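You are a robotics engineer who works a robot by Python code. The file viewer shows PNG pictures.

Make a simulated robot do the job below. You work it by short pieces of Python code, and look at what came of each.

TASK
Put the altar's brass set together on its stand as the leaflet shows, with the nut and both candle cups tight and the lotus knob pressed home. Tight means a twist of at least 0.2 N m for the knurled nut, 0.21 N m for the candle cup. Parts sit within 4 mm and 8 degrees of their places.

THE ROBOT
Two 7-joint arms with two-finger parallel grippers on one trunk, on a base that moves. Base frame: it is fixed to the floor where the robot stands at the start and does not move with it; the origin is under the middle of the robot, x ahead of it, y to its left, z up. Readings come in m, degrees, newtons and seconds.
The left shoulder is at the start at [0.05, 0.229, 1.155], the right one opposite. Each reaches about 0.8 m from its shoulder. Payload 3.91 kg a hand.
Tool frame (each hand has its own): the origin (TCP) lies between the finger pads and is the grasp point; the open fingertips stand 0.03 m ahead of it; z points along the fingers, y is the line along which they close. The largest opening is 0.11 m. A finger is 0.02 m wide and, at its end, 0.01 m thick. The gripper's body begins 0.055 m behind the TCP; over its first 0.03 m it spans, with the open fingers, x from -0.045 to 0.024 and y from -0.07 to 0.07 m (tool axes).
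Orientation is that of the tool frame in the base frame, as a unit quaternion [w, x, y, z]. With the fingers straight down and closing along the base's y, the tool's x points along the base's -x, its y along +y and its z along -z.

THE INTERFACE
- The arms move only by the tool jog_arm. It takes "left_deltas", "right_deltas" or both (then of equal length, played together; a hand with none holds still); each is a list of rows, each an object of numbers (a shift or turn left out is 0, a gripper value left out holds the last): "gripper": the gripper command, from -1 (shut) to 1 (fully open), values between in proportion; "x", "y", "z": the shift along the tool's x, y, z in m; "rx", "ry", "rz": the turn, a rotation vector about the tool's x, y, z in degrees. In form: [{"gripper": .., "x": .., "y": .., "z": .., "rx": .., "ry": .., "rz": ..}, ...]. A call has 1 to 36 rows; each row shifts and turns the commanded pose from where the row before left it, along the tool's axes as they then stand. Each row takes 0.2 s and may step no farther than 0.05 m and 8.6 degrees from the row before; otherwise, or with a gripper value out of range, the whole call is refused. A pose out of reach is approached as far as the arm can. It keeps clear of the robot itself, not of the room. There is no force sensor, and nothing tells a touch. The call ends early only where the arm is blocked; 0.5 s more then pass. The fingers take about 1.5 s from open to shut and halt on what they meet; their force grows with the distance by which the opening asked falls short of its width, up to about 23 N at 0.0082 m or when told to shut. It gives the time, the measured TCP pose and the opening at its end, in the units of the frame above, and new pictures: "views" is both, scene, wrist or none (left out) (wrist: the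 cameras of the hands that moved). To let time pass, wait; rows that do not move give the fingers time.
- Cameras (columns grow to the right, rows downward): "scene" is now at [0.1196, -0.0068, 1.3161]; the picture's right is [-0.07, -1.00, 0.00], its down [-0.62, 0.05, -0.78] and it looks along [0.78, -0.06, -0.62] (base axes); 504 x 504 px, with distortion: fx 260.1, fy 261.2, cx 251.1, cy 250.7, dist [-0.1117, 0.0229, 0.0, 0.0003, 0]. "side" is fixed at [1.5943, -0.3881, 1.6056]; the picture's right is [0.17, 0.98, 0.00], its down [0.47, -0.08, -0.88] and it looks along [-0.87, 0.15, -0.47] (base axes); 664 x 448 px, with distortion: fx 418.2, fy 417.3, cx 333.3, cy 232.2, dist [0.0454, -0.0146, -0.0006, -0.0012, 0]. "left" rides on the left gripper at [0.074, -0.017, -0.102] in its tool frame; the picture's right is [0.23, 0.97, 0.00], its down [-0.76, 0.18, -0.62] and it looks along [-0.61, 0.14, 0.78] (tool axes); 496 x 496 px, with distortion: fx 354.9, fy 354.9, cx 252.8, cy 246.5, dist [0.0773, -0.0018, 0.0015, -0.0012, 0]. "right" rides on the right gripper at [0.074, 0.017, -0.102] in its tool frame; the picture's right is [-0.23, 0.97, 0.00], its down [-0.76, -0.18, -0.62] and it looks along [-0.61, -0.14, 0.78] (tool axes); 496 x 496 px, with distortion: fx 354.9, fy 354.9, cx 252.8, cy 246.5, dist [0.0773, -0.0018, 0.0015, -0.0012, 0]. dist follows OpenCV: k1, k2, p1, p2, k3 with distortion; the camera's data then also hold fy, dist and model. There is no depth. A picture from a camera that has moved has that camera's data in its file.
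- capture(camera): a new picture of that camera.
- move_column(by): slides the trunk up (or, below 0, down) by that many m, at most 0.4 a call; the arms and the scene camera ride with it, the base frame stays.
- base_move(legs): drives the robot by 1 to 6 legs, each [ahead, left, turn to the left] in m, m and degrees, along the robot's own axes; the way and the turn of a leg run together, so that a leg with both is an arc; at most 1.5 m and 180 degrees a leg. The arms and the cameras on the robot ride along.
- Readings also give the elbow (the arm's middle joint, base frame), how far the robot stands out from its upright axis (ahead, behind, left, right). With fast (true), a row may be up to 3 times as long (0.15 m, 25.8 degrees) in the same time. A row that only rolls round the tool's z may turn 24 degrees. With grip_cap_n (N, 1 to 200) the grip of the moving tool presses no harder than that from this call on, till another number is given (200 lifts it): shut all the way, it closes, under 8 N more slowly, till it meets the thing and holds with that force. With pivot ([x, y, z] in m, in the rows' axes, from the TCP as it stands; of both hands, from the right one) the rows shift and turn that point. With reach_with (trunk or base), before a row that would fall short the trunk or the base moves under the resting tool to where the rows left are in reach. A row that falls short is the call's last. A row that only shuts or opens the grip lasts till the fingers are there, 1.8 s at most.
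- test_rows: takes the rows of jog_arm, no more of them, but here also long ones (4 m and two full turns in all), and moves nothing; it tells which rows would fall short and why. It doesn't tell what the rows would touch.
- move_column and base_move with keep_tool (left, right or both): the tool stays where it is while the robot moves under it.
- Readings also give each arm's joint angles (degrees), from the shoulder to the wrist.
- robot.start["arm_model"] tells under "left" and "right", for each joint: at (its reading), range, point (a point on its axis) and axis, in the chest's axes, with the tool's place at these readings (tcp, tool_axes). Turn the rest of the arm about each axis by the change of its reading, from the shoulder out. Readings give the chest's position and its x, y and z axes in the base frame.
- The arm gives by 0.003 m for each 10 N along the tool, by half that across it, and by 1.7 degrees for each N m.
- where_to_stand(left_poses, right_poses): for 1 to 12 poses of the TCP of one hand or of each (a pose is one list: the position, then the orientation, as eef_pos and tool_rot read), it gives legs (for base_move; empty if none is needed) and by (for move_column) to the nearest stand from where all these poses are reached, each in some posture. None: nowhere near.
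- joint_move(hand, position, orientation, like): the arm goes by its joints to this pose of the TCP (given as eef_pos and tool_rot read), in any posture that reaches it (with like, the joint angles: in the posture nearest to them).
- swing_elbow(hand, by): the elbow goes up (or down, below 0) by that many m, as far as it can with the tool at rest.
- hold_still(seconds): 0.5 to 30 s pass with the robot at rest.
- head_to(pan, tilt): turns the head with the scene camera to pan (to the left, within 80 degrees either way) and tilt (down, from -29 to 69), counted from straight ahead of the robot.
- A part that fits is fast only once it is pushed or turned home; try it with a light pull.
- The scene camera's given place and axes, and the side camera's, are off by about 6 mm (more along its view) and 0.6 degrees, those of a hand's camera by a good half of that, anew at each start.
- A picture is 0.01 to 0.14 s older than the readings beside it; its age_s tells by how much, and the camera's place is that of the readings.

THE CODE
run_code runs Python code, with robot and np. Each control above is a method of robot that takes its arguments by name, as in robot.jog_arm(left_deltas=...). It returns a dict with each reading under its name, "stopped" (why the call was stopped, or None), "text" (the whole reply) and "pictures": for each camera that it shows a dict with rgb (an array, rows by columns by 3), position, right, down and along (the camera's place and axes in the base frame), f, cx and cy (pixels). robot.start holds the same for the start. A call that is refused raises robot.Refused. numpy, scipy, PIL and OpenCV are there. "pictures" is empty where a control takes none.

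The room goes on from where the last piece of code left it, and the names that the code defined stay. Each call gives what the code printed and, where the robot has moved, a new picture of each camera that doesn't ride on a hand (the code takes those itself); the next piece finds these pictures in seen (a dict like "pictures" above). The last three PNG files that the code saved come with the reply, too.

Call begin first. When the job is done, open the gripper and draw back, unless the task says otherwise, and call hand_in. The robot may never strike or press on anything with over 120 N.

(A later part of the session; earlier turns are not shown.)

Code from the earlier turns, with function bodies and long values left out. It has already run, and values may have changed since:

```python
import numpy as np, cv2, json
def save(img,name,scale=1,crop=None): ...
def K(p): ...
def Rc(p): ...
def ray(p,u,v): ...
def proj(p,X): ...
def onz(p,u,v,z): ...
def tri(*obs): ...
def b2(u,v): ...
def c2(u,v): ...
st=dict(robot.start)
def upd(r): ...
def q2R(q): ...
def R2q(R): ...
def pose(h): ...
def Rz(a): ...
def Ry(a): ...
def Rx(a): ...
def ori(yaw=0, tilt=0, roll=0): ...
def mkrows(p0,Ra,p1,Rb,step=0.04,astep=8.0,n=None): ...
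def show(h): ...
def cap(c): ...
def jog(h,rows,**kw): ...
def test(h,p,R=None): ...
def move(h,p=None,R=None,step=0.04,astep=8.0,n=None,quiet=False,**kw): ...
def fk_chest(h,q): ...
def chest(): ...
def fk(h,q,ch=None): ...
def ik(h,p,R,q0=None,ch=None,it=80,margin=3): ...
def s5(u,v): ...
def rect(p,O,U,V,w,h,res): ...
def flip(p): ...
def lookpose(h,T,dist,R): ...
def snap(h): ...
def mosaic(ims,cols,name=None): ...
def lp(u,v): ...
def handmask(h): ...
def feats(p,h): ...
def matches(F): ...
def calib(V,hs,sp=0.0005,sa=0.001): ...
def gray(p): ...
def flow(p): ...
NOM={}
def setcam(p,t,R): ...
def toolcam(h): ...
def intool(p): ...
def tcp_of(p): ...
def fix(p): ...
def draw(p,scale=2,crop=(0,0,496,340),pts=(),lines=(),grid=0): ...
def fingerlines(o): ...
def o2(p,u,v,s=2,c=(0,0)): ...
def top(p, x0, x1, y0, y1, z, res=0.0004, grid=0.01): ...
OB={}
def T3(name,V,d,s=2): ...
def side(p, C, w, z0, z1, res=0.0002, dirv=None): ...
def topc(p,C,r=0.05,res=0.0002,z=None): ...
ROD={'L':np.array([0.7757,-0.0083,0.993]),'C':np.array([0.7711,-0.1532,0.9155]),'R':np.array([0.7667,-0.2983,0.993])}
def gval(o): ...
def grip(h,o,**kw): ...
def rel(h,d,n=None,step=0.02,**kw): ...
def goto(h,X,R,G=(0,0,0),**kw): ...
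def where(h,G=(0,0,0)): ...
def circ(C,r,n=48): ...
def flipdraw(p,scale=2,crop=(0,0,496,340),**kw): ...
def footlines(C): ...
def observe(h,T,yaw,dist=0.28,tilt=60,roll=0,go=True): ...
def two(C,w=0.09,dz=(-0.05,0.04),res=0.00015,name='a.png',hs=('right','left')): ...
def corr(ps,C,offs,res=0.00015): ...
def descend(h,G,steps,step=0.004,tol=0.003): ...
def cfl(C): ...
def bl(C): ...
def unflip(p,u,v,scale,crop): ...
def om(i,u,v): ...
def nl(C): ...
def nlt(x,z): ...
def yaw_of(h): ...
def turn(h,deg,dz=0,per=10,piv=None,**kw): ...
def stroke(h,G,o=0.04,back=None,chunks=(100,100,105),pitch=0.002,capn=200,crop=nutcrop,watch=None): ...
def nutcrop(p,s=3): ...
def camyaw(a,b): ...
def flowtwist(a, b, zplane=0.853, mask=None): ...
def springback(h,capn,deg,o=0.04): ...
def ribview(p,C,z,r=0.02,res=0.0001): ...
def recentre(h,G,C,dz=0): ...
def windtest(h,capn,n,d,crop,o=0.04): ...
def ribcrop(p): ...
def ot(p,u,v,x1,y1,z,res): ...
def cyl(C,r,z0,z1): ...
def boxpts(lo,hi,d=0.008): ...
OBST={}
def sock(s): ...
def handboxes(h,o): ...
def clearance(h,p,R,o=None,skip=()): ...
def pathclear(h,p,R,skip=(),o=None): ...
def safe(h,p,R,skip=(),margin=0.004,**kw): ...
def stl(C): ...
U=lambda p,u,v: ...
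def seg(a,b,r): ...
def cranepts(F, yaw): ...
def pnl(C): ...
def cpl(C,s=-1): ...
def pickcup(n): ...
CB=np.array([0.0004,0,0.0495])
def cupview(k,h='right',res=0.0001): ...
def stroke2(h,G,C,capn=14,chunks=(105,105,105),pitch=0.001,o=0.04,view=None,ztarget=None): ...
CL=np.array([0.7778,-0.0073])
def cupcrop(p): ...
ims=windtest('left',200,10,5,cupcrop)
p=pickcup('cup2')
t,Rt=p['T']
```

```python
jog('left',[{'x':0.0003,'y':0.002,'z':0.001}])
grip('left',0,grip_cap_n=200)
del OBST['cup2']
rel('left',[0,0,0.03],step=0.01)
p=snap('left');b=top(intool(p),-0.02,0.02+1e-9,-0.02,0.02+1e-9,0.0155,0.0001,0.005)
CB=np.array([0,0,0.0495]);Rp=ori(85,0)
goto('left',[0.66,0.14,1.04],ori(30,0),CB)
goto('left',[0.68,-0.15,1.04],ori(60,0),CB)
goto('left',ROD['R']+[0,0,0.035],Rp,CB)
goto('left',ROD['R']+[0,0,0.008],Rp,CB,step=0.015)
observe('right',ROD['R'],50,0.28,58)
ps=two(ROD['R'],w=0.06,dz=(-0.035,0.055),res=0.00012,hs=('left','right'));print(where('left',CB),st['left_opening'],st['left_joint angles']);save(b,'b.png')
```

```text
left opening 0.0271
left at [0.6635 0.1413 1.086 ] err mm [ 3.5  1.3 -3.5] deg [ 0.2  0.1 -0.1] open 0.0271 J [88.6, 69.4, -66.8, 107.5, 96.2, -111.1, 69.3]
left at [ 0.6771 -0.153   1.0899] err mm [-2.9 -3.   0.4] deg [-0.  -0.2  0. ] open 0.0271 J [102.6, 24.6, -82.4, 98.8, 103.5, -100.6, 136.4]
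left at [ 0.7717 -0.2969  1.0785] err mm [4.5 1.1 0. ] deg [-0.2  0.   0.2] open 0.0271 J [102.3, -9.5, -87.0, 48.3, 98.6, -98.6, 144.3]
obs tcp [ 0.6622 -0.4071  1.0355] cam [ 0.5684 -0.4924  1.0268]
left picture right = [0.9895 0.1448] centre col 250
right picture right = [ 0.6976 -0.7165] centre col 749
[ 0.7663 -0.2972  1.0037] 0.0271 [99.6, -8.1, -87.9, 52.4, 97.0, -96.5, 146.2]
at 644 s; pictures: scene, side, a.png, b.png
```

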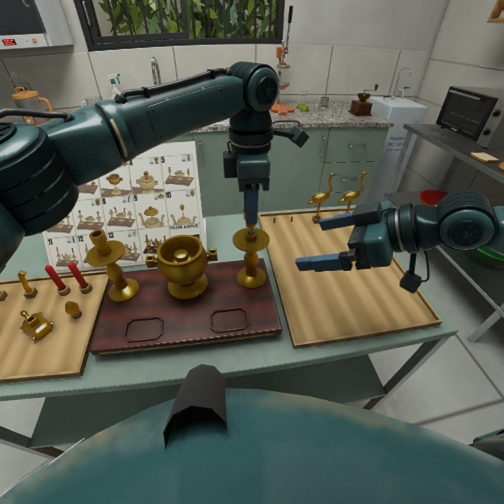

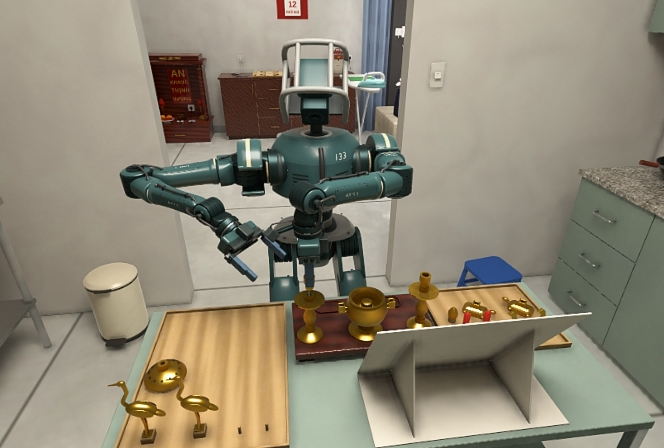

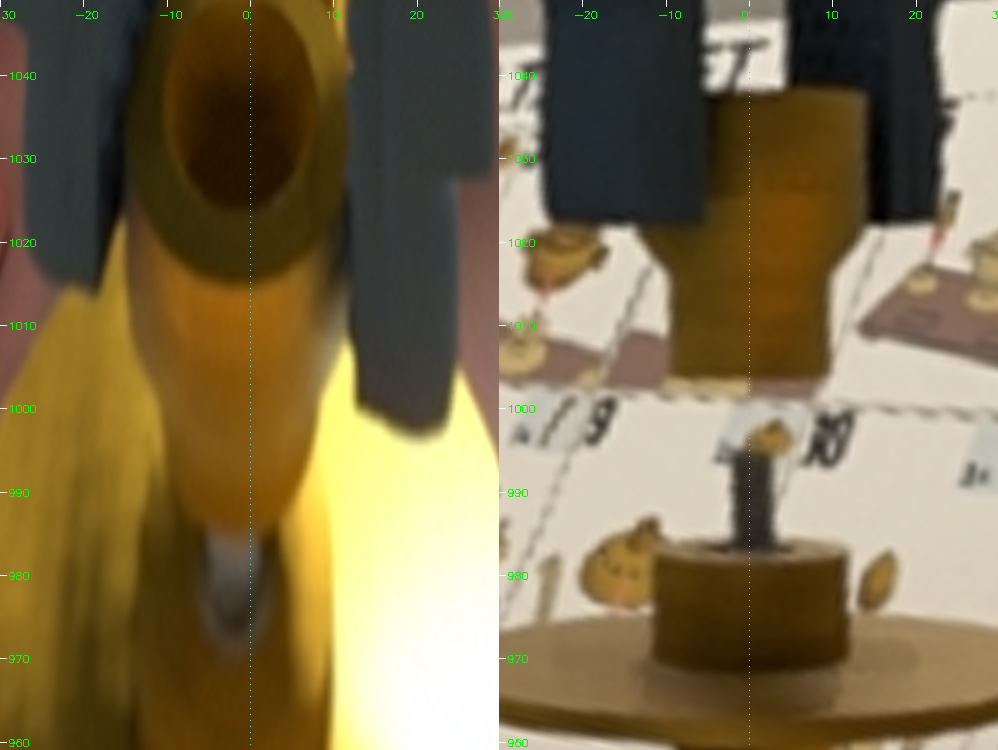

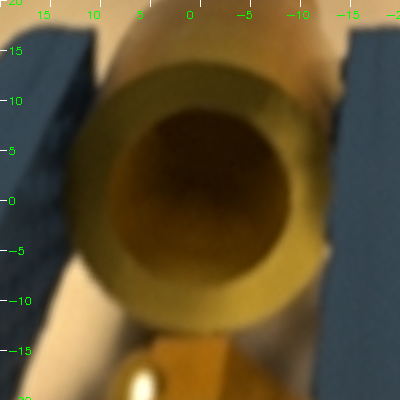

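```python
rel('left',corr(ps,ROD['R'],[6,-4],0.00012)+[0,0,-0.004])
def cupview2(k):
    q=fix(snap('right'));return side(q,ROD[k],0.036,0.976,1.012,0.0001)
ims=[cupview2('R')];print(where('left',CB))
for s in[0.005,0.004,0.003]:
    rel('left',[0,0,-s],step=0.002);print(where('left',CB));ims.append(cupview2('R'))
_=mosaic(ims,4,'a.png')
```

```text
correction mm [-0.5511 -1.2064]
[ 0.767  -0.2991  0.9995]
[ 0.7656 -0.2992  0.9933]
[ 0.7659 -0.2983  0.9921]
[ 0.7652 -0.2985  0.9858]
at 648 s; pictures: scene, side, a.png
```

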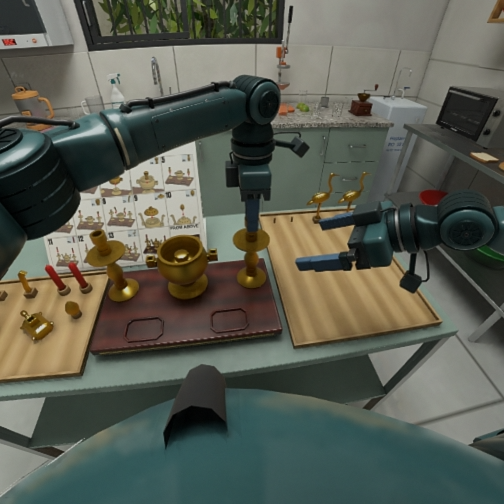

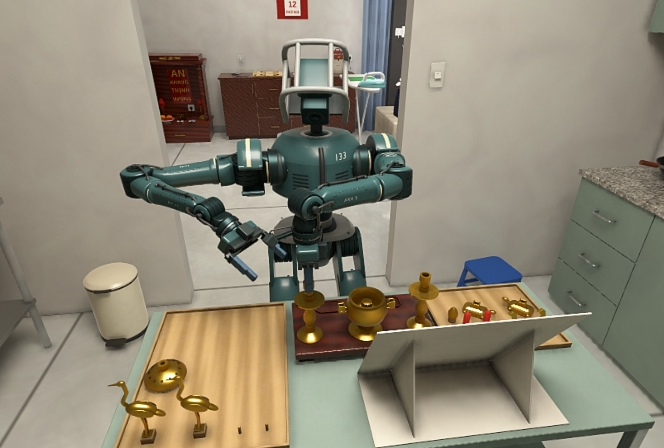

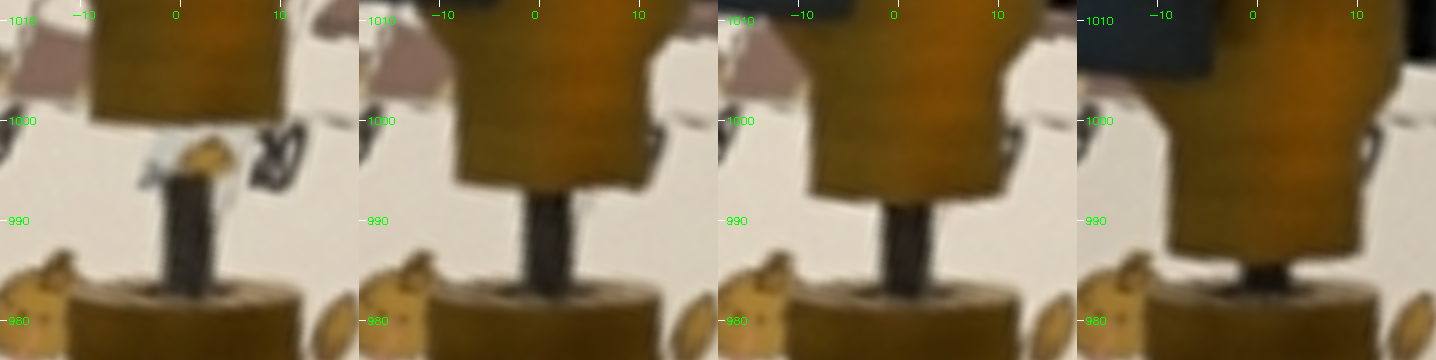

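```python
rel('left',[0,0,-0.002],step=0.001);ims=[]
for c in(100,100,105):
    turn('left',c,0.0003);print(where('left',CB),st['left_joint angles'][6],st['left_opening']);ims.append(cupview('R'))
CR=np.array([0.7660,-0.2982])
for k in range(3): ims+=stroke2('left',CB,CR,view=lambda:cupview('R'),ztarget=0.986-0.001*k)
_=mosaic(ims,3,'a.png')
```

```text
[ 0.7655 -0.2992  0.9854] 47.4 0.0275
[ 0.7658 -0.2983  0.9864] -52.7 0.0275
[ 0.7665 -0.299   0.9852] -157.7 0.0274
left opening 0.0403
left opening 0.0277
[(0.03, 0.12, 0.9862), (-0.15, -0.18, 0.9848), (-0.58, -0.58, 0.9846)] 0.0276
left opening 0.0394
recentred [ 1.4  2.3 -0.4]
left opening 0.0277
[(0.04, -0.14, 0.9843), (-0.2, -0.27, 0.9836), (-0.31, -0.51, 0.9845)] 0.0276
left opening 0.0396
recentred [ 1.4 -0.9 -1.2]
left opening 0.0273
[(-0.3, -0.43, 0.9831), (-0.43, -0.57, 0.9837), (-0.5, -0.49, 0.9844)] 0.0275
at 697 s; pictures: scene, side, a.png
```

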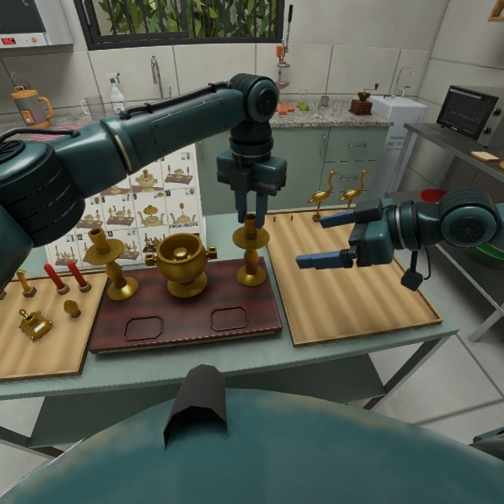

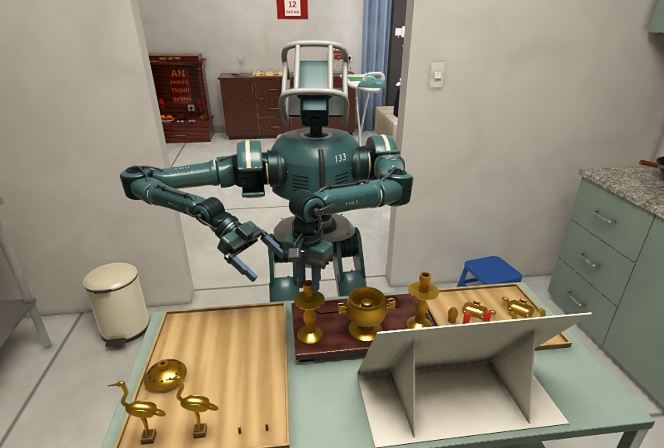

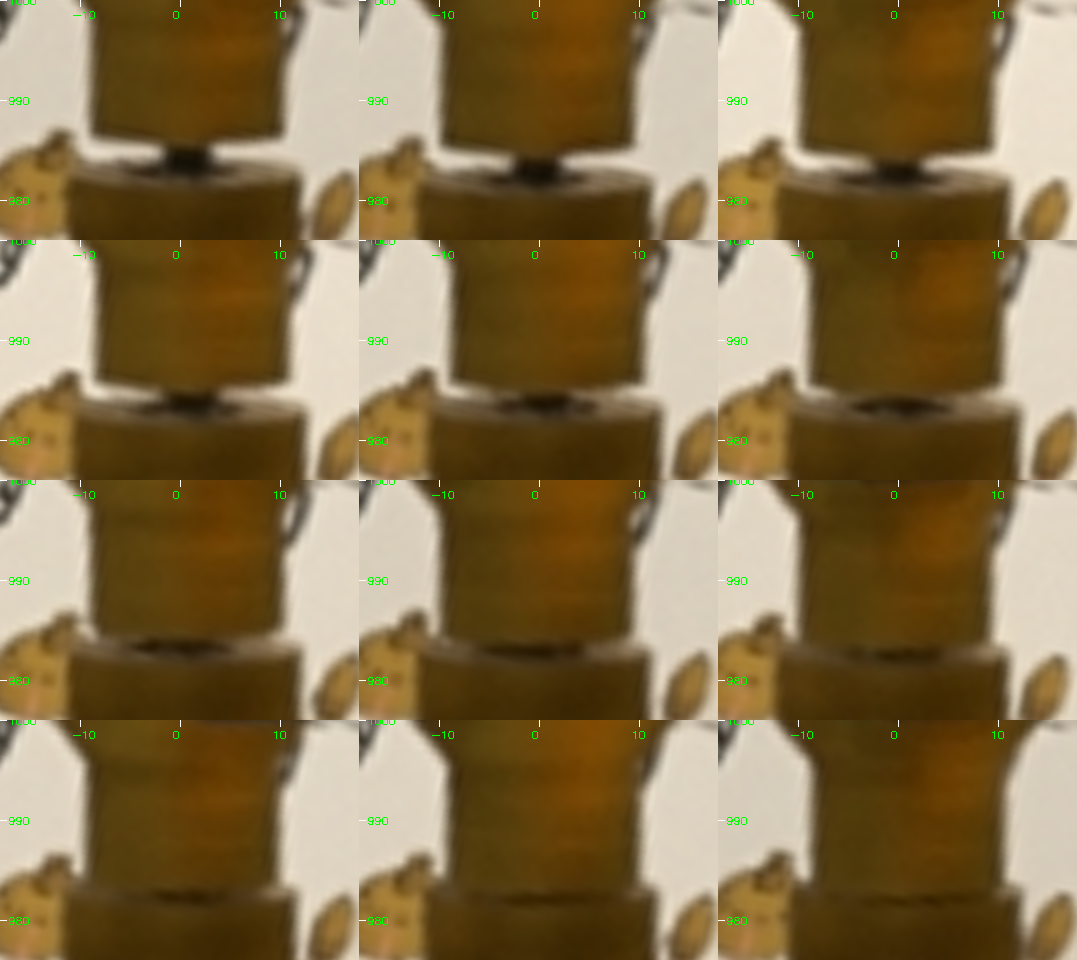

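```python
ims=stroke2('left',CB,CR,capn=16,chunks=(20,30,30,30,30,30,30,30,30,30),ztarget=0.983,pitch=0.0005)
grip('left',0.04)
turn('left',-(60-st['left_joint angles'][6]),0,per=20)
recentre('left',CB,CR)
turn('left',5,0,per=2.5)
ims=windtest('left',200,12,5,cupcrop)
save(cupview2('R'),'a.png')
```

```text
left opening 0.0405
recentred [-0.7782  0.5025 -1.4009]
left opening 0.0277
[(0.08, -0.04, 0.9826), (0.09, 0.03, 0.9823), (0.14, -0.05, 0.9822), (0.07, -0.15, 0.9827), (-0.19, -0.28, 0.9826), (0.16, 0.1, 0.9823), (0.14, 0.12, 0.9823), (0.35, 0.18, 0.9828), (0.31, 0.31, 0.9827), (-0.18, -0.15, 0.9833)] 0.0268
left opening 0.0397
recentred by [ 0.196  -0.5994  0.    ]
left opening 0.0271
left opening 0.0395
lag by camera [np.float64(0.08), np.float64(-0.06), np.float64(-0.04), np.float64(0.57), np.float64(0.53), np.float64(0.56), np.float64(0.6), np.float64(0.62), np.float64(0.45), np.float64(0.59), np.float64(0.8), np.float64(0.66)] by tcp [np.float64(0.17), np.float64(-0.03), np.float64(-0.13), np.float64(0.53), np.float64(0.55), np.float64(0.55), np.float64(0.55), np.float64(0.61), np.float64(0.43), np.float64(0.66), np.float64(0.74), np.float64(0.59)] after opening -0.24 flow (array([-1.43, -0.17, -0.28]), array([ 0.11,  7.03, -0.79]), 28)
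at 728 s; pictures: scene, side, a.png
```

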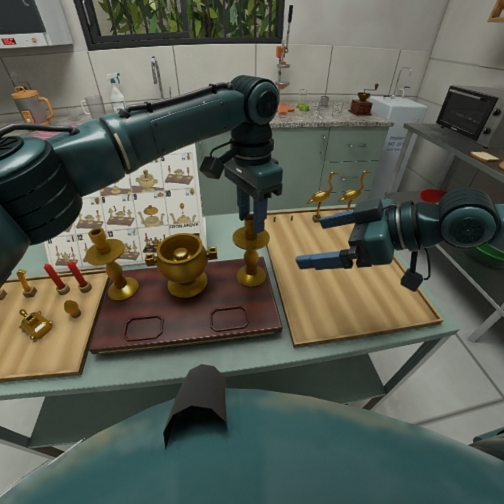

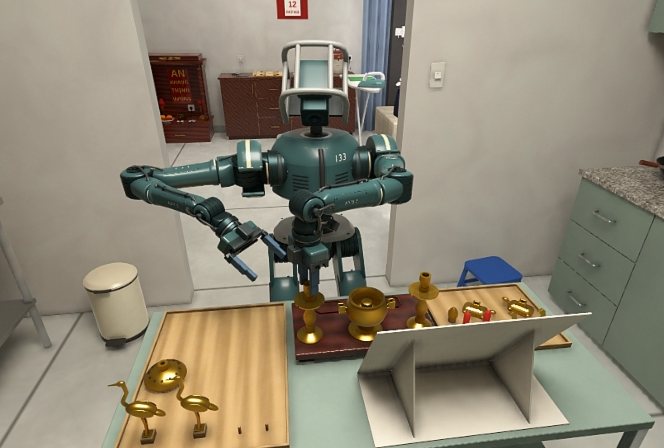

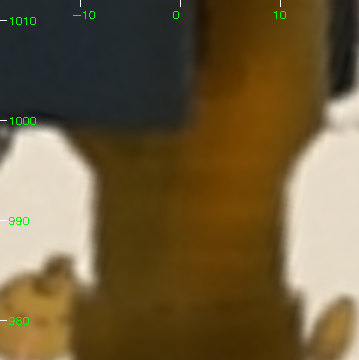

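```python
rel('left',[0,0,0.04],step=0.01)
OBST['rodR']=np.vstack([OBST['rodR'],cyl(ROD['R'],0.014,0.982,1.018)])
grip('left',0.11)
safe('left',[0.68,-0.10,1.09],ori(-30,10))
safe('left',[0.66,0.12,1.08],ori(0,20))
safe('right',[0.62,-0.46,1.06],ori(30,40))
r=upd(robot.base_move(legs=[[0,0.11,0]]));print(st['robot x, y, heading'],st['chest position'])
upd(robot.head_to(pan=5,tilt=42))
for n,d in dict(earblk1=[(0,372,353),(1,1201,323),(2,511,748),(3,1041,833),(4,256,1268)],earblk2=[(0,479,378),(1,1310,262),(2,551,600),(3,1105,905),(4,243,1367)],knob=[(3,982,560),(1,966,380)]).items():
    X,e=tri(*[om(*a) for a in d]);OB[n]=X;print(n,X,e)
for n in('earblk1','earblk2'):OBST[n]=np.vstack([cyl(OB[n],0.014,0.83,0.845),boxpts(OB[n]*[1,1,0]+[-0.006,-0.03,0.84],OB[n]*[1,1,0]+[0.006,0.006,0.91])])
OBST['knob']=cyl(OB['knob'],0.014,0.83,0.88)
EM=(OB['earblk1']+OB['earblk2'])/2*[1,1,0]+[0,-0.01,0.865]
R=ori(-8,45);safe('left',lookpose('left',EM,0.23,R),R);E1=fix(snap('left'))
save(side(E1,EM,0.15,0.82,0.925,0.00015,dirv=[1,-0.031]),'a.png')
R=ori(-8,0);safe('left',lookpose('left',EM-[0.0,0,0],0.23,R),R);E2=fix(snap('left'))
save(top(E2,EM[0]-0.03,EM[0]+0.05,EM[1]-0.075,EM[1]+0.075,0.841,0.00015),'b.png');print(EM)
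```

```text
left opening 0.1104
left at [ 0.6775 -0.0985  1.0914] err mm [-2.5  1.5  1.4] deg [0.2 0.1 0.2] open 0.1104 J [102.2, 38.2, -80.1, 110.7, 98.4, -95.7, 44.3]
right at [ 0.6192 -0.4626  1.0624] err mm [-0.8 -2.6  2.4] deg [-0.2 -0.2  0.1] open 0.11 J [84.4, 89.8, -69.5, 143.0, 84.6, -62.6, 26.8]
[0.258, -0.1013, -0.1] [0.2562, -0.1005, 1.1529]
earblk1 [0.8239 0.2417 0.8346] [0.0017, 0.0013, 0.0008, 0.0014, 0.001]
earblk2 [0.8264 0.3199 0.8339] [0.001, 0.0015, 0.0014, 0.0015, 0.0007]
knob [0.7446 0.1055 0.8696] [0.0012, 0.0012]
left at [0.7375 0.2791 0.9222] err mm [ 3.2  1.  -0.4] deg [ 0.1 -0.  -0. ] open 0.1104 J [73.3, 85.3, -91.4, 116.3, 50.8, -36.0, 42.7]
left at [0.7992 0.2663 0.9713] err mm [-1.8 -2.4  1.2] deg [ 0.   0.3 -0.3] open 0.1104 J [89.1, 51.9, -87.8, 73.6, 89.2, -91.6, 13.7]
[0.8252 0.2708 0.865 ]
at 742 s; pictures: scene, side, a.png, b.png
```

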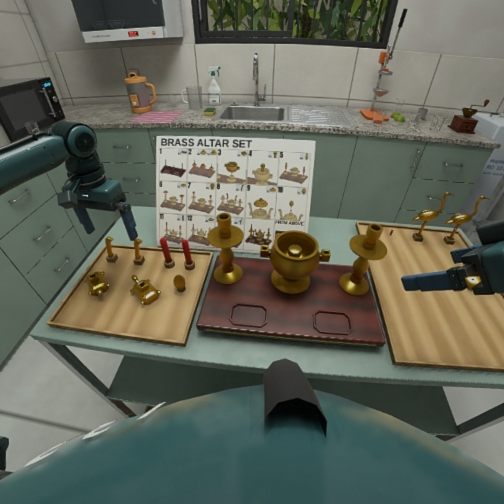

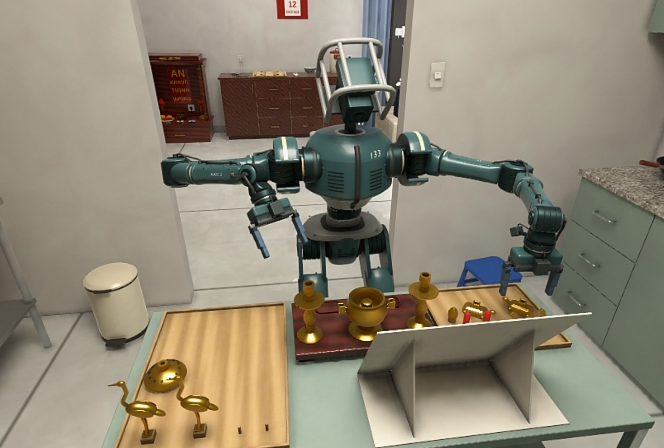

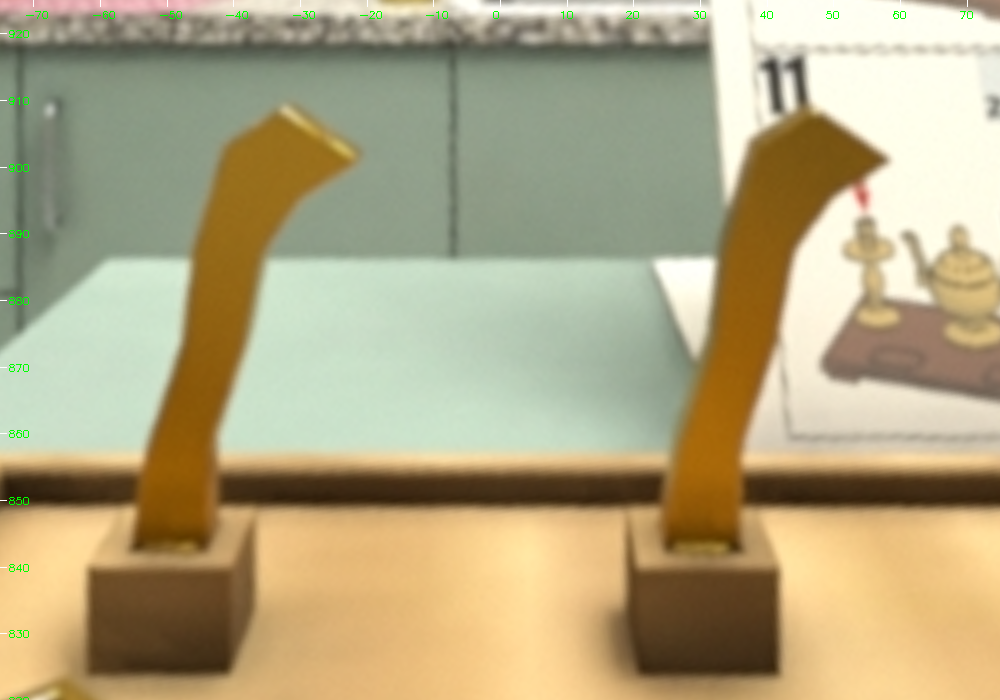

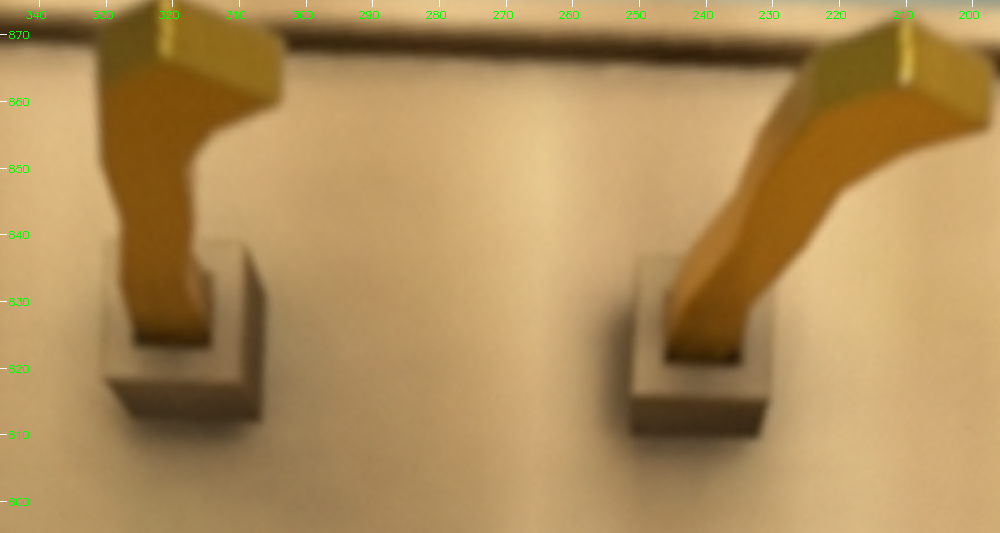

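```python
AX=np.array([np.sin(np.radians(1.8)),np.cos(np.radians(1.8)),0])  # the stand's long axis, to the left
OB['ear1']=np.array([0.8249,0.2405,0.8285]);OB['ear2']=np.array([0.8274,0.3194,0.8285])
EB=np.array([0.0125,0,0.0815]);RE=ori(-91.8,0)
def sq(C,s,ang=-1.8): return np.array(C)+np.array([[1,1,0],[1,-1,0],[-1,-1,0],[-1,1,0],[1,1,0]])*s/2@Rz(ang).T
def earapproach(n):
    goto('left',OB[n]+[0,0,0.065],RE,EB);grip('left',0.026)
    goto('left',OB[n]+[0,0,0.036],RE,EB,step=0.01,skip=('earblk'+n[-1],))
    p=fix(snap('left'));a=flipdraw(p,4,(170,20,340,260),lines=[sq(OB[n]+[0,0,.015],0.021),sq(OB[n]+[0,0,.015],0.011)],pts=[OB[n]+[0,0,0.0805]-0.0165*AX]);print(where('left',EB)-OB[n])
    return p,a
p,a=earapproach('ear1');save(a,'a.png')
```

```text
left at [0.8235 0.2269 0.971 ] err mm [-1.  -1.1 -4. ] deg [-0.4 -0.2  0.2] open 0.1104 J [88.7, 44.6, -86.3, 68.4, 88.3, -91.9, -67.8]
left opening 0.0254
[-0.0014  0.0011  0.0378]
at 747 s; pictures: scene, side, a.png
```

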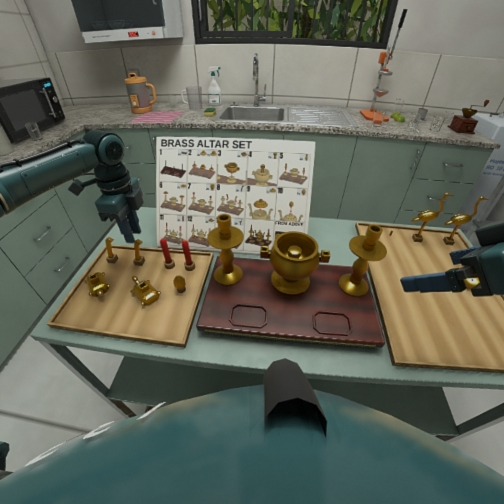

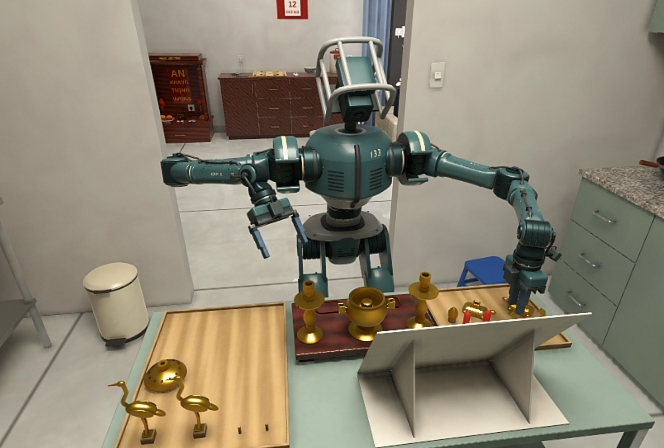

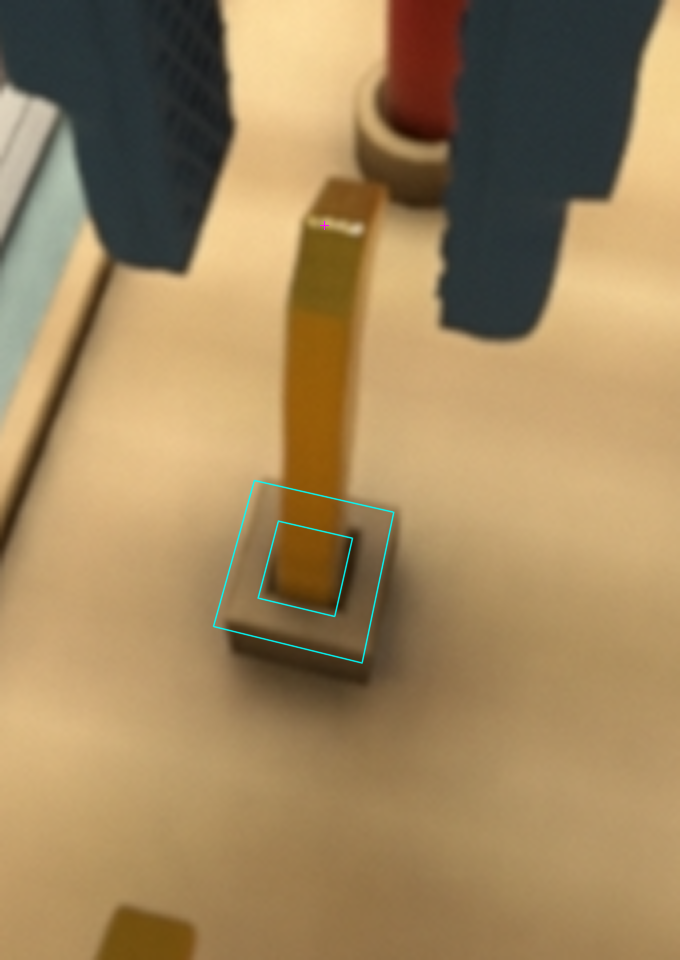

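```python
rel('left',[0.0003,-0.001,-0.0375],step=0.008);print(where('left',EB)-OB['ear1'])
p=snap('left');a=flipdraw(intool(p),3,(170,20,340,260),lines=[sq(EB-[0,0,0.015],0.021,0),np.array([[0.004,0,0.0095],EB])])
grip('left',0)
rel('left',[0,0,0.03],step=0.005)
del OBST['earblk1']
p=snap('left');b=flipdraw(intool(p),3,(170,20,340,260),lines=[sq(EB,0.0094,0)])
save(np.hstack([a,b]),'a.png');print(st['left_opening'])
```

```text
[-0.001  -0.0004  0.0007]
left opening 0.0077
0.0077
at 751 s; pictures: scene, side, a.png
```

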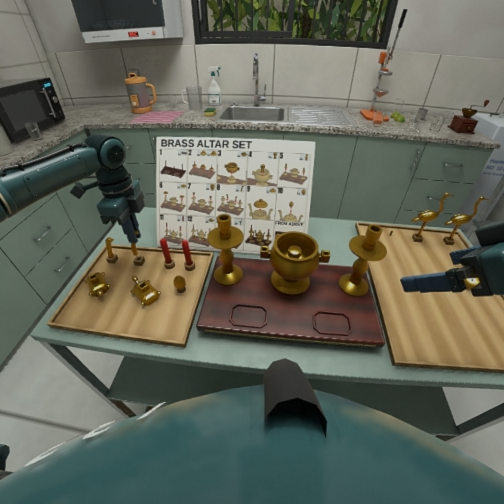

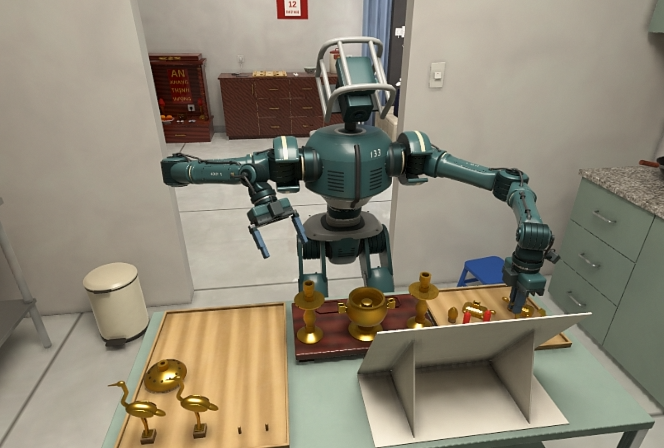

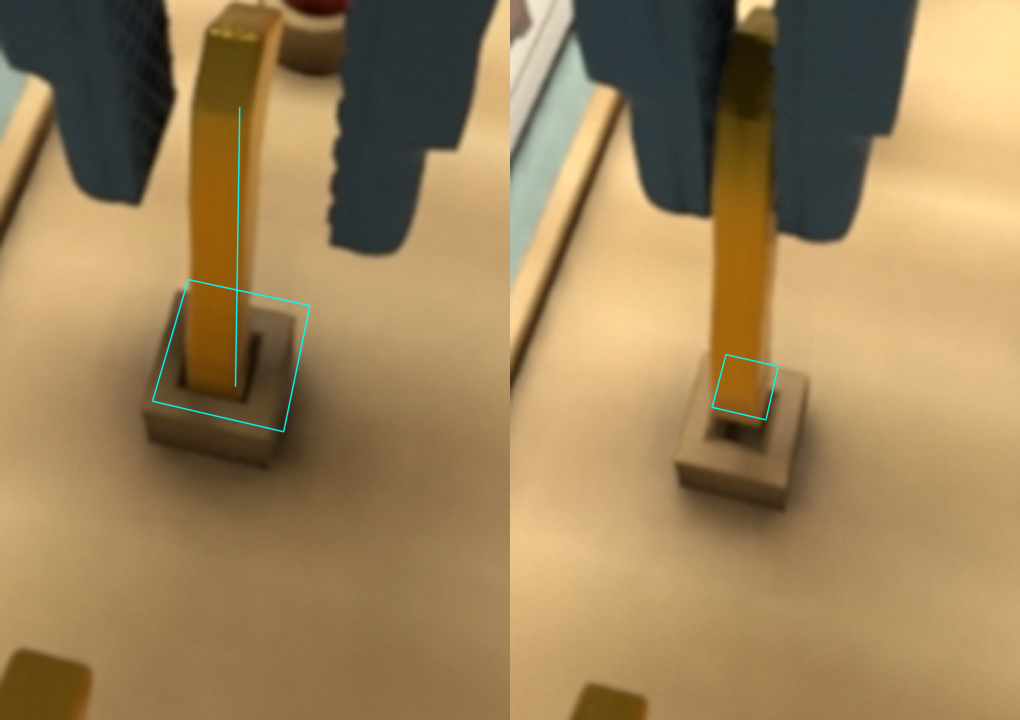

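```python
EB=np.array([0.0137,0,0.0815])
SR=sock(-1);SL=sock(1);print(SR,SL)
goto('left',[0.80,0.24,0.98],RE,EB)
goto('left',[0.67,0.10,0.98],RE,EB)
goto('left',[0.67,-0.21,0.98],RE,EB)
goto('left',SR+[0,0,0.035],RE,EB,step=0.025)
goto('left',SR+[0,0,0.010],RE,EB,step=0.01)
observe('right',SR,22,0.27,56)
ps=two(SR,w=0.06,dz=(-0.03,0.09),res=0.00015,hs=('left','right'));print(where('left',EB),st['left_joint angles'])
```

```text
[ 0.7691 -0.2177  0.942 ] [ 0.7731 -0.0887  0.942 ]
left at [0.8015 0.2258 1.0588] err mm [ 1.9 -0.5 -2.7] deg [0.1 0.2 0.2] open 0.0077 J [96.6, 47.0, -83.9, 73.6, 91.2, -102.0, -64.5]
left at [ 0.7717 -0.2309  1.06  ] err mm [3.  0.5 1.5] deg [-0.3  0.2  0.2] open 0.0077 J [99.5, -19.9, -85.9, 34.8, 94.7, -97.6, -36.2]
obs tcp [ 0.6362 -0.2613  0.9873] cam [ 0.513  -0.2928  0.9829]
Traceback (most recent call last):
  File "code94", line 9, in <module>
    observe('right',SR,22,0.27,56)
    ~~~~~~~^^^^^^^^^^^^^^^^^^^^^^^
  File "code23", line 10, in observe
    return safe(h,p,R) if go else test(h,p,R)['text']
           ~~~~^^^^^^^
  File "code58", line 48, in safe
    if 'every row' not in t: raise RuntimeError('out of reach %s %s'%(p,t[:330]))
                             ^^^^^^^^^^^^^^^^^^^^^^^^^^^^^^^^^^^^^^^^^^^^^^^^^^^^
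RuntimeError: out of reach [ 0.6362 -0.2613  0.9873] right hand would fall short: row 1, 2, 3 (row 1: joint 4 at its end (1 is at the shoulder); short by 0.033 m and 5.0 degrees; the last pose is in reach with the trunk moved by 0.1 m; with reach_with the robot looks for a place from which the rows are in reach)
at 758 s; pictures: scene, side
```

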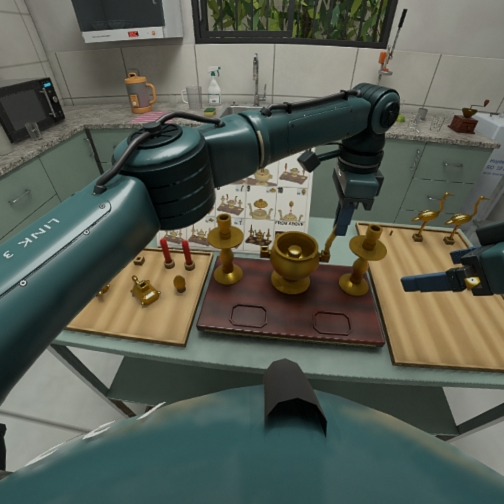

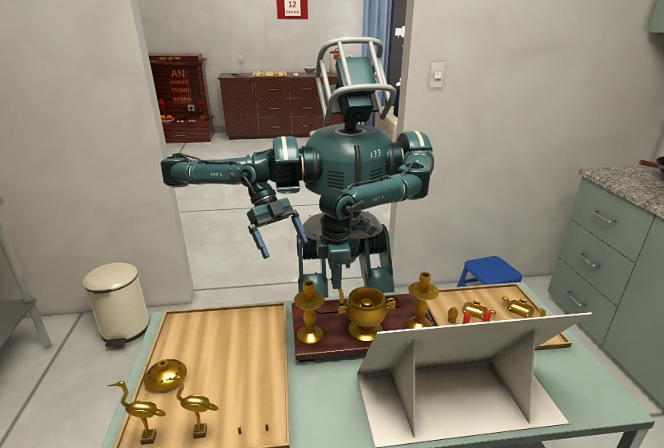

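```python
def handpts(h):
    p,R=pose(h);t,Rk=NOM[h];P=[boxpts(lo,hi,0.012) for lo,hi in handboxes(h,st[h+'_opening']).values()]
    P.append(boxpts([-.023,-.023,-.026],[.023,.023,.002],0.012)@Rk.T+t);return np.vstack(P)@R.T+p
def findobs(h,T,yaws,tilts=(56,48,40),dists=(0.26,0.23,0.29),mind=0.02):
    o='left' if h=='right' else 'right';OBST['other']=handpts(o)
    try:
        for y in yaws:
            for tl in tilts:
                for d in dists:
                    R=ori(y,tl);p=lookpose(h,T,d,R);q,e=ik(h,p,R)
                    if e>5e-4 or q[3]>140: continue
                    if pathclear(h,p,R)[0]<mind: continue
                    if 'every row' in test(h,p,R)['text']:
                        print('observer',y,tl,d,p);move(h,p,R,quiet=True);return True
    finally: del OBST['other']
    print('no viewpoint');return False
if not findobs('right',SR,(20,28,35)):
    safe('right',[0.68,-0.36,1.02],ori(30,40));findobs('right',SR,(20,28,35,42))
ps=two(SR,w=0.06,dz=(-0.03,0.09),res=0.00015,hs=('left','right'));print(where('left',EB),st['left_joint angles'])
```

```text
observer 35 48 0.26 [ 0.664  -0.2811  1.0034]
left picture right = [-0.9549 -0.297 ] centre col 200
right picture right = [ 0.483  -0.8756] centre col 600
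[ 0.7678 -0.2189  0.9529] [96.7, -18.9, -86.7, 38.1, 93.2, -95.9, -34.2]
at 759 s; pictures: scene, side, a.png
```

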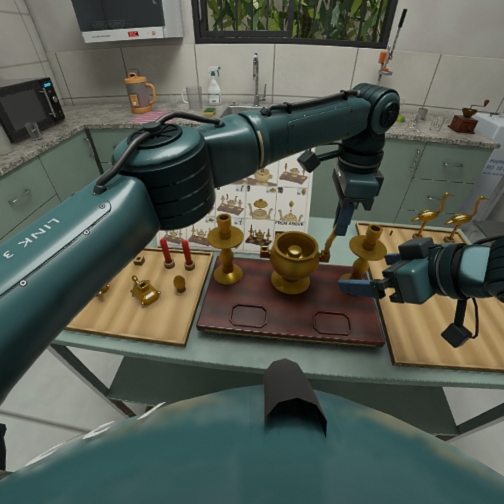

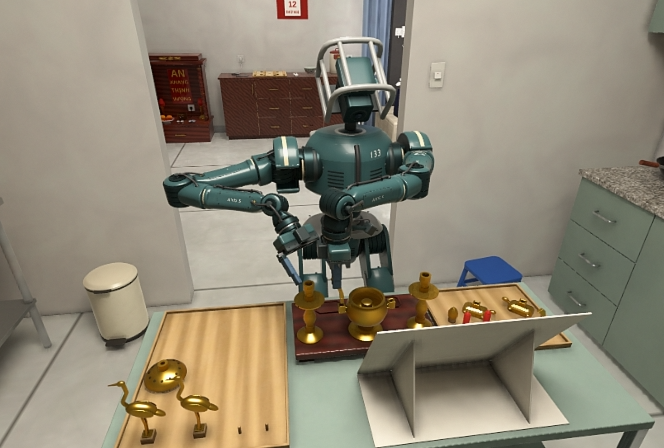

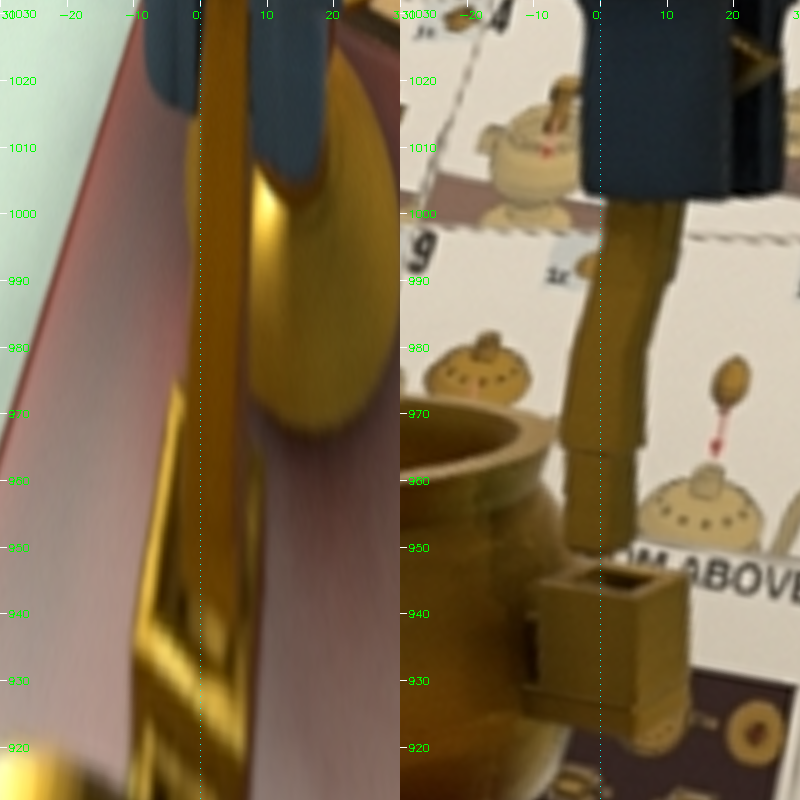

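```python
def footprint(p,G,z,size=0.008,r=0.016,res=0.00005,C=None):
    t,Rt=p['T'];W=t+Rt@G;C=W if C is None else C
    a=top(p,C[0]-r,C[0]+r+1e-9,C[1]-r,C[1]+r+1e-9,z,res,0.005)
    S=np.array([[1,1,0],[1,-1,0],[-1,-1,0],[-1,1,0],[1,1,0]])*size/2@Rt.T+W
    px=lambda S:np.round(np.c_[(C[1]+r-S[:,1])/res,(C[0]+r-S[:,0])/res]).astype(np.int32)
    cv2.polylines(a,[px(S)],False,(0,255,255),1,cv2.LINE_AA)
    S2=np.array([onz(p,*proj(p,X),z) for X in S]);cv2.polylines(a,[px(S2)],False,(255,0,255),1,cv2.LINE_AA)
    print('footprint centre',W,'at pixel',px(W[None])[0]);return a
save(footprint(ps[0],EB+[0,0,0.001],0.9435),'a.png')
```

```text
footprint centre [ 0.7668 -0.2187  0.9513] at pixel [320 320]
at 759 s; pictures: a.png
```

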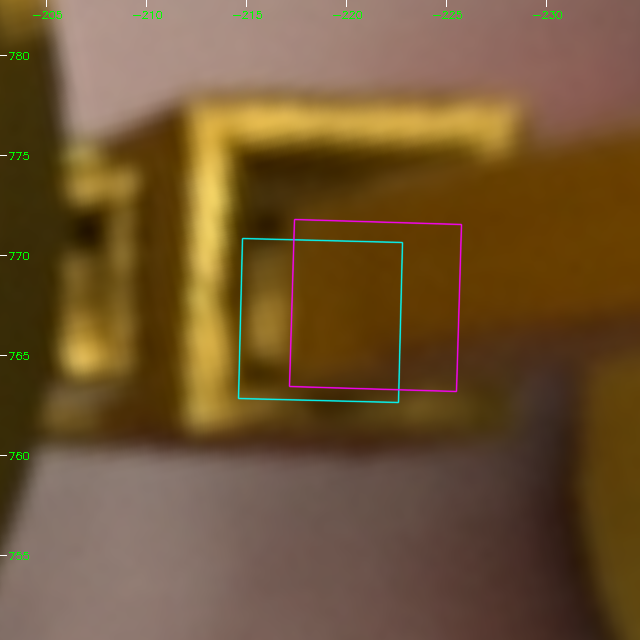

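```python
rel('left',[0.0025,-0.0012,-0.003])
def earcheck(S,h='left',o='right',z=0.9435):
    p=fix(snap(h));a=footprint(p,EB+[0,0,0.001],z,res=0.00008,C=S)
    q=fix(snap(o));b=side(q,S,0.04,0.93,0.97+1e-9,0.0001);b[::6,200]=(0,255,255)
    d=S[:2]-q['position'][:2];d/=np.linalg.norm(d);print('side picture right',np.array([d[1],-d[0]]),where(h,EB))
    save(np.hstack([a,b]),'a.png')
SR=np.array([0.7694,-0.2195,0.9435]);earcheck(SR)
```

```text
footprint centre [ 0.7697 -0.2191  0.9492] at pixel [195 196]
side picture right [ 0.4771 -0.8789] [ 0.7703 -0.2186  0.9497]
at 760 s; pictures: scene, side, a.png
```

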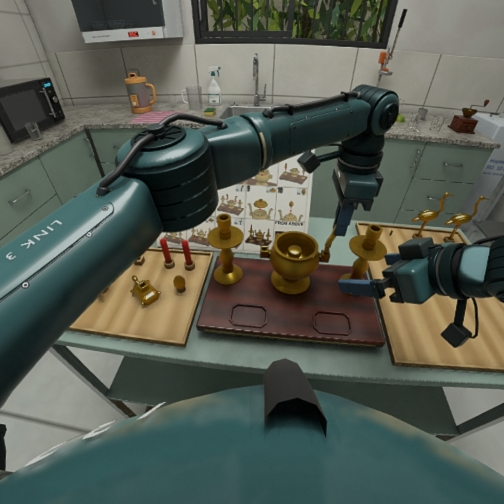

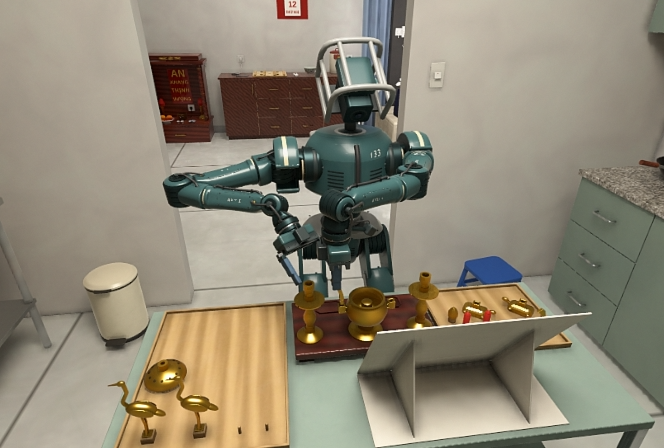

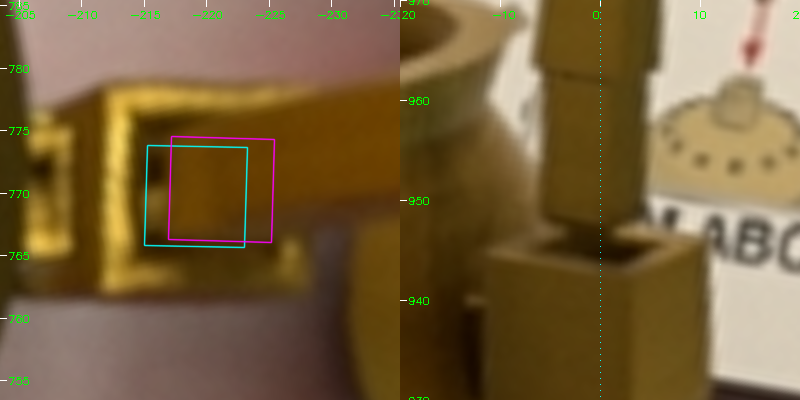

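```python
rel('left',[0.0003,-0.0005,0])
ok=descend('left',EB,[0.006,0.004,0.004,0.004,0.003,0.002,0.002,0.002],step=0.002,tol=0.0022)
q=fix(snap('right'));save(side(q,SR,0.06,0.91,1.01,0.00015),'a.png')
```

```text
down 6.0 [ 0.77   -0.2198  0.9433] lag mm -0.4
down 10.0 [ 0.7712 -0.2203  0.9383] lag mm -1.4
down 14.0 [ 0.7711 -0.2193  0.9365] lag mm 0.8
down 18.0 [ 0.7705 -0.2188  0.9321] lag mm 0.4
down 21.0 [ 0.7707 -0.2187  0.9321] lag mm 3.4
HELD UP
at 764 s; pictures: scene, side, a.png
```

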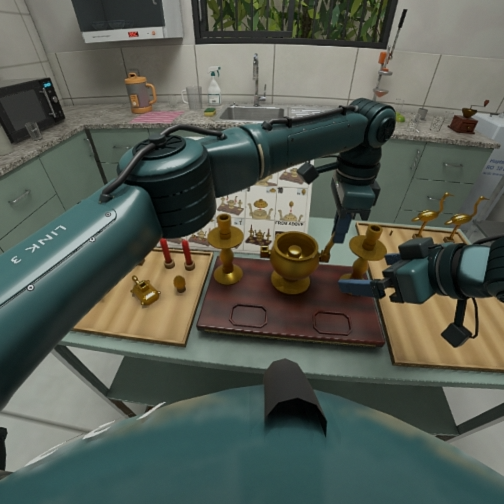

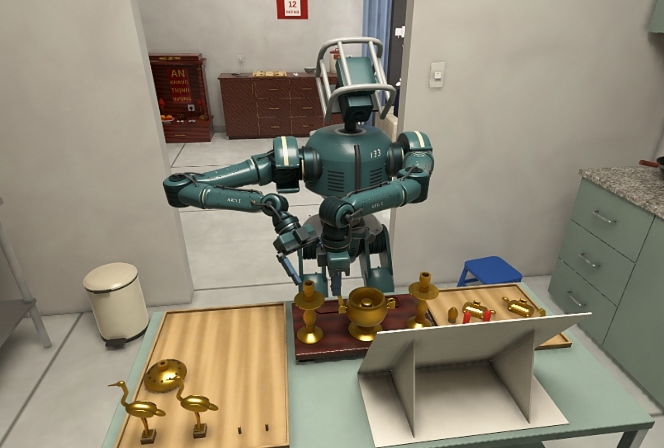

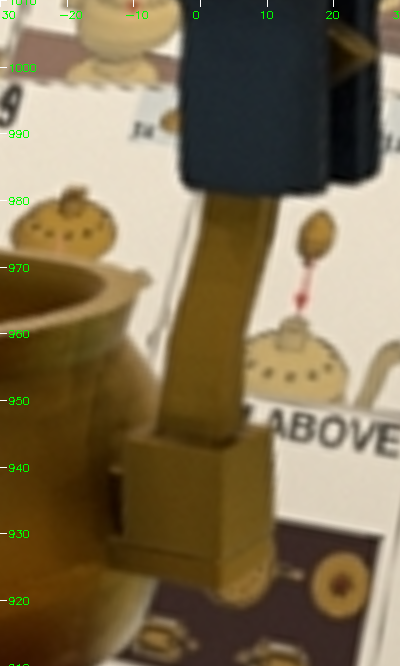

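```python
rel('left',[0,0,0.002]);grip('left',0.026)
rel('left',[0,0,0.045],step=0.01)
q=fix(snap('right'));b=side(q,SR,0.06,0.91,1.018+1e-9,0.00015)
def earpts(S,s): return np.vstack([seg(S,S+s*0.008*AX+[0,0,0.04],0.007),seg(S+s*0.008*AX+[0,0,0.04],S+s*0.022*AX+[0,0,0.06],0.008)])
OBST['earR']=earpts(SR,-1)
safe('left',[0.68,-0.20,1.08],RE)
safe('left',[0.68,0.12,1.07],RE)
safe('left',[0.80,0.30,1.02],RE)
EB=np.array([0.0125,0,0.0815])
p,a=earapproach('ear2');save(np.hstack([a[100:820],b[:720]]),'a.png')
```

```text
left opening 0.0258
left at [0.677  0.12   1.0702] err mm [-3.   0.   0.2] deg [-0.2 -0.1  0.5] open 0.0258 J [97.0, 52.3, -80.0, 109.7, 99.6, -102.9, -32.5]
left opening 0.0258
[0.0003 0.0003 0.0372]
at 774 s; pictures: scene, side, a.png
```

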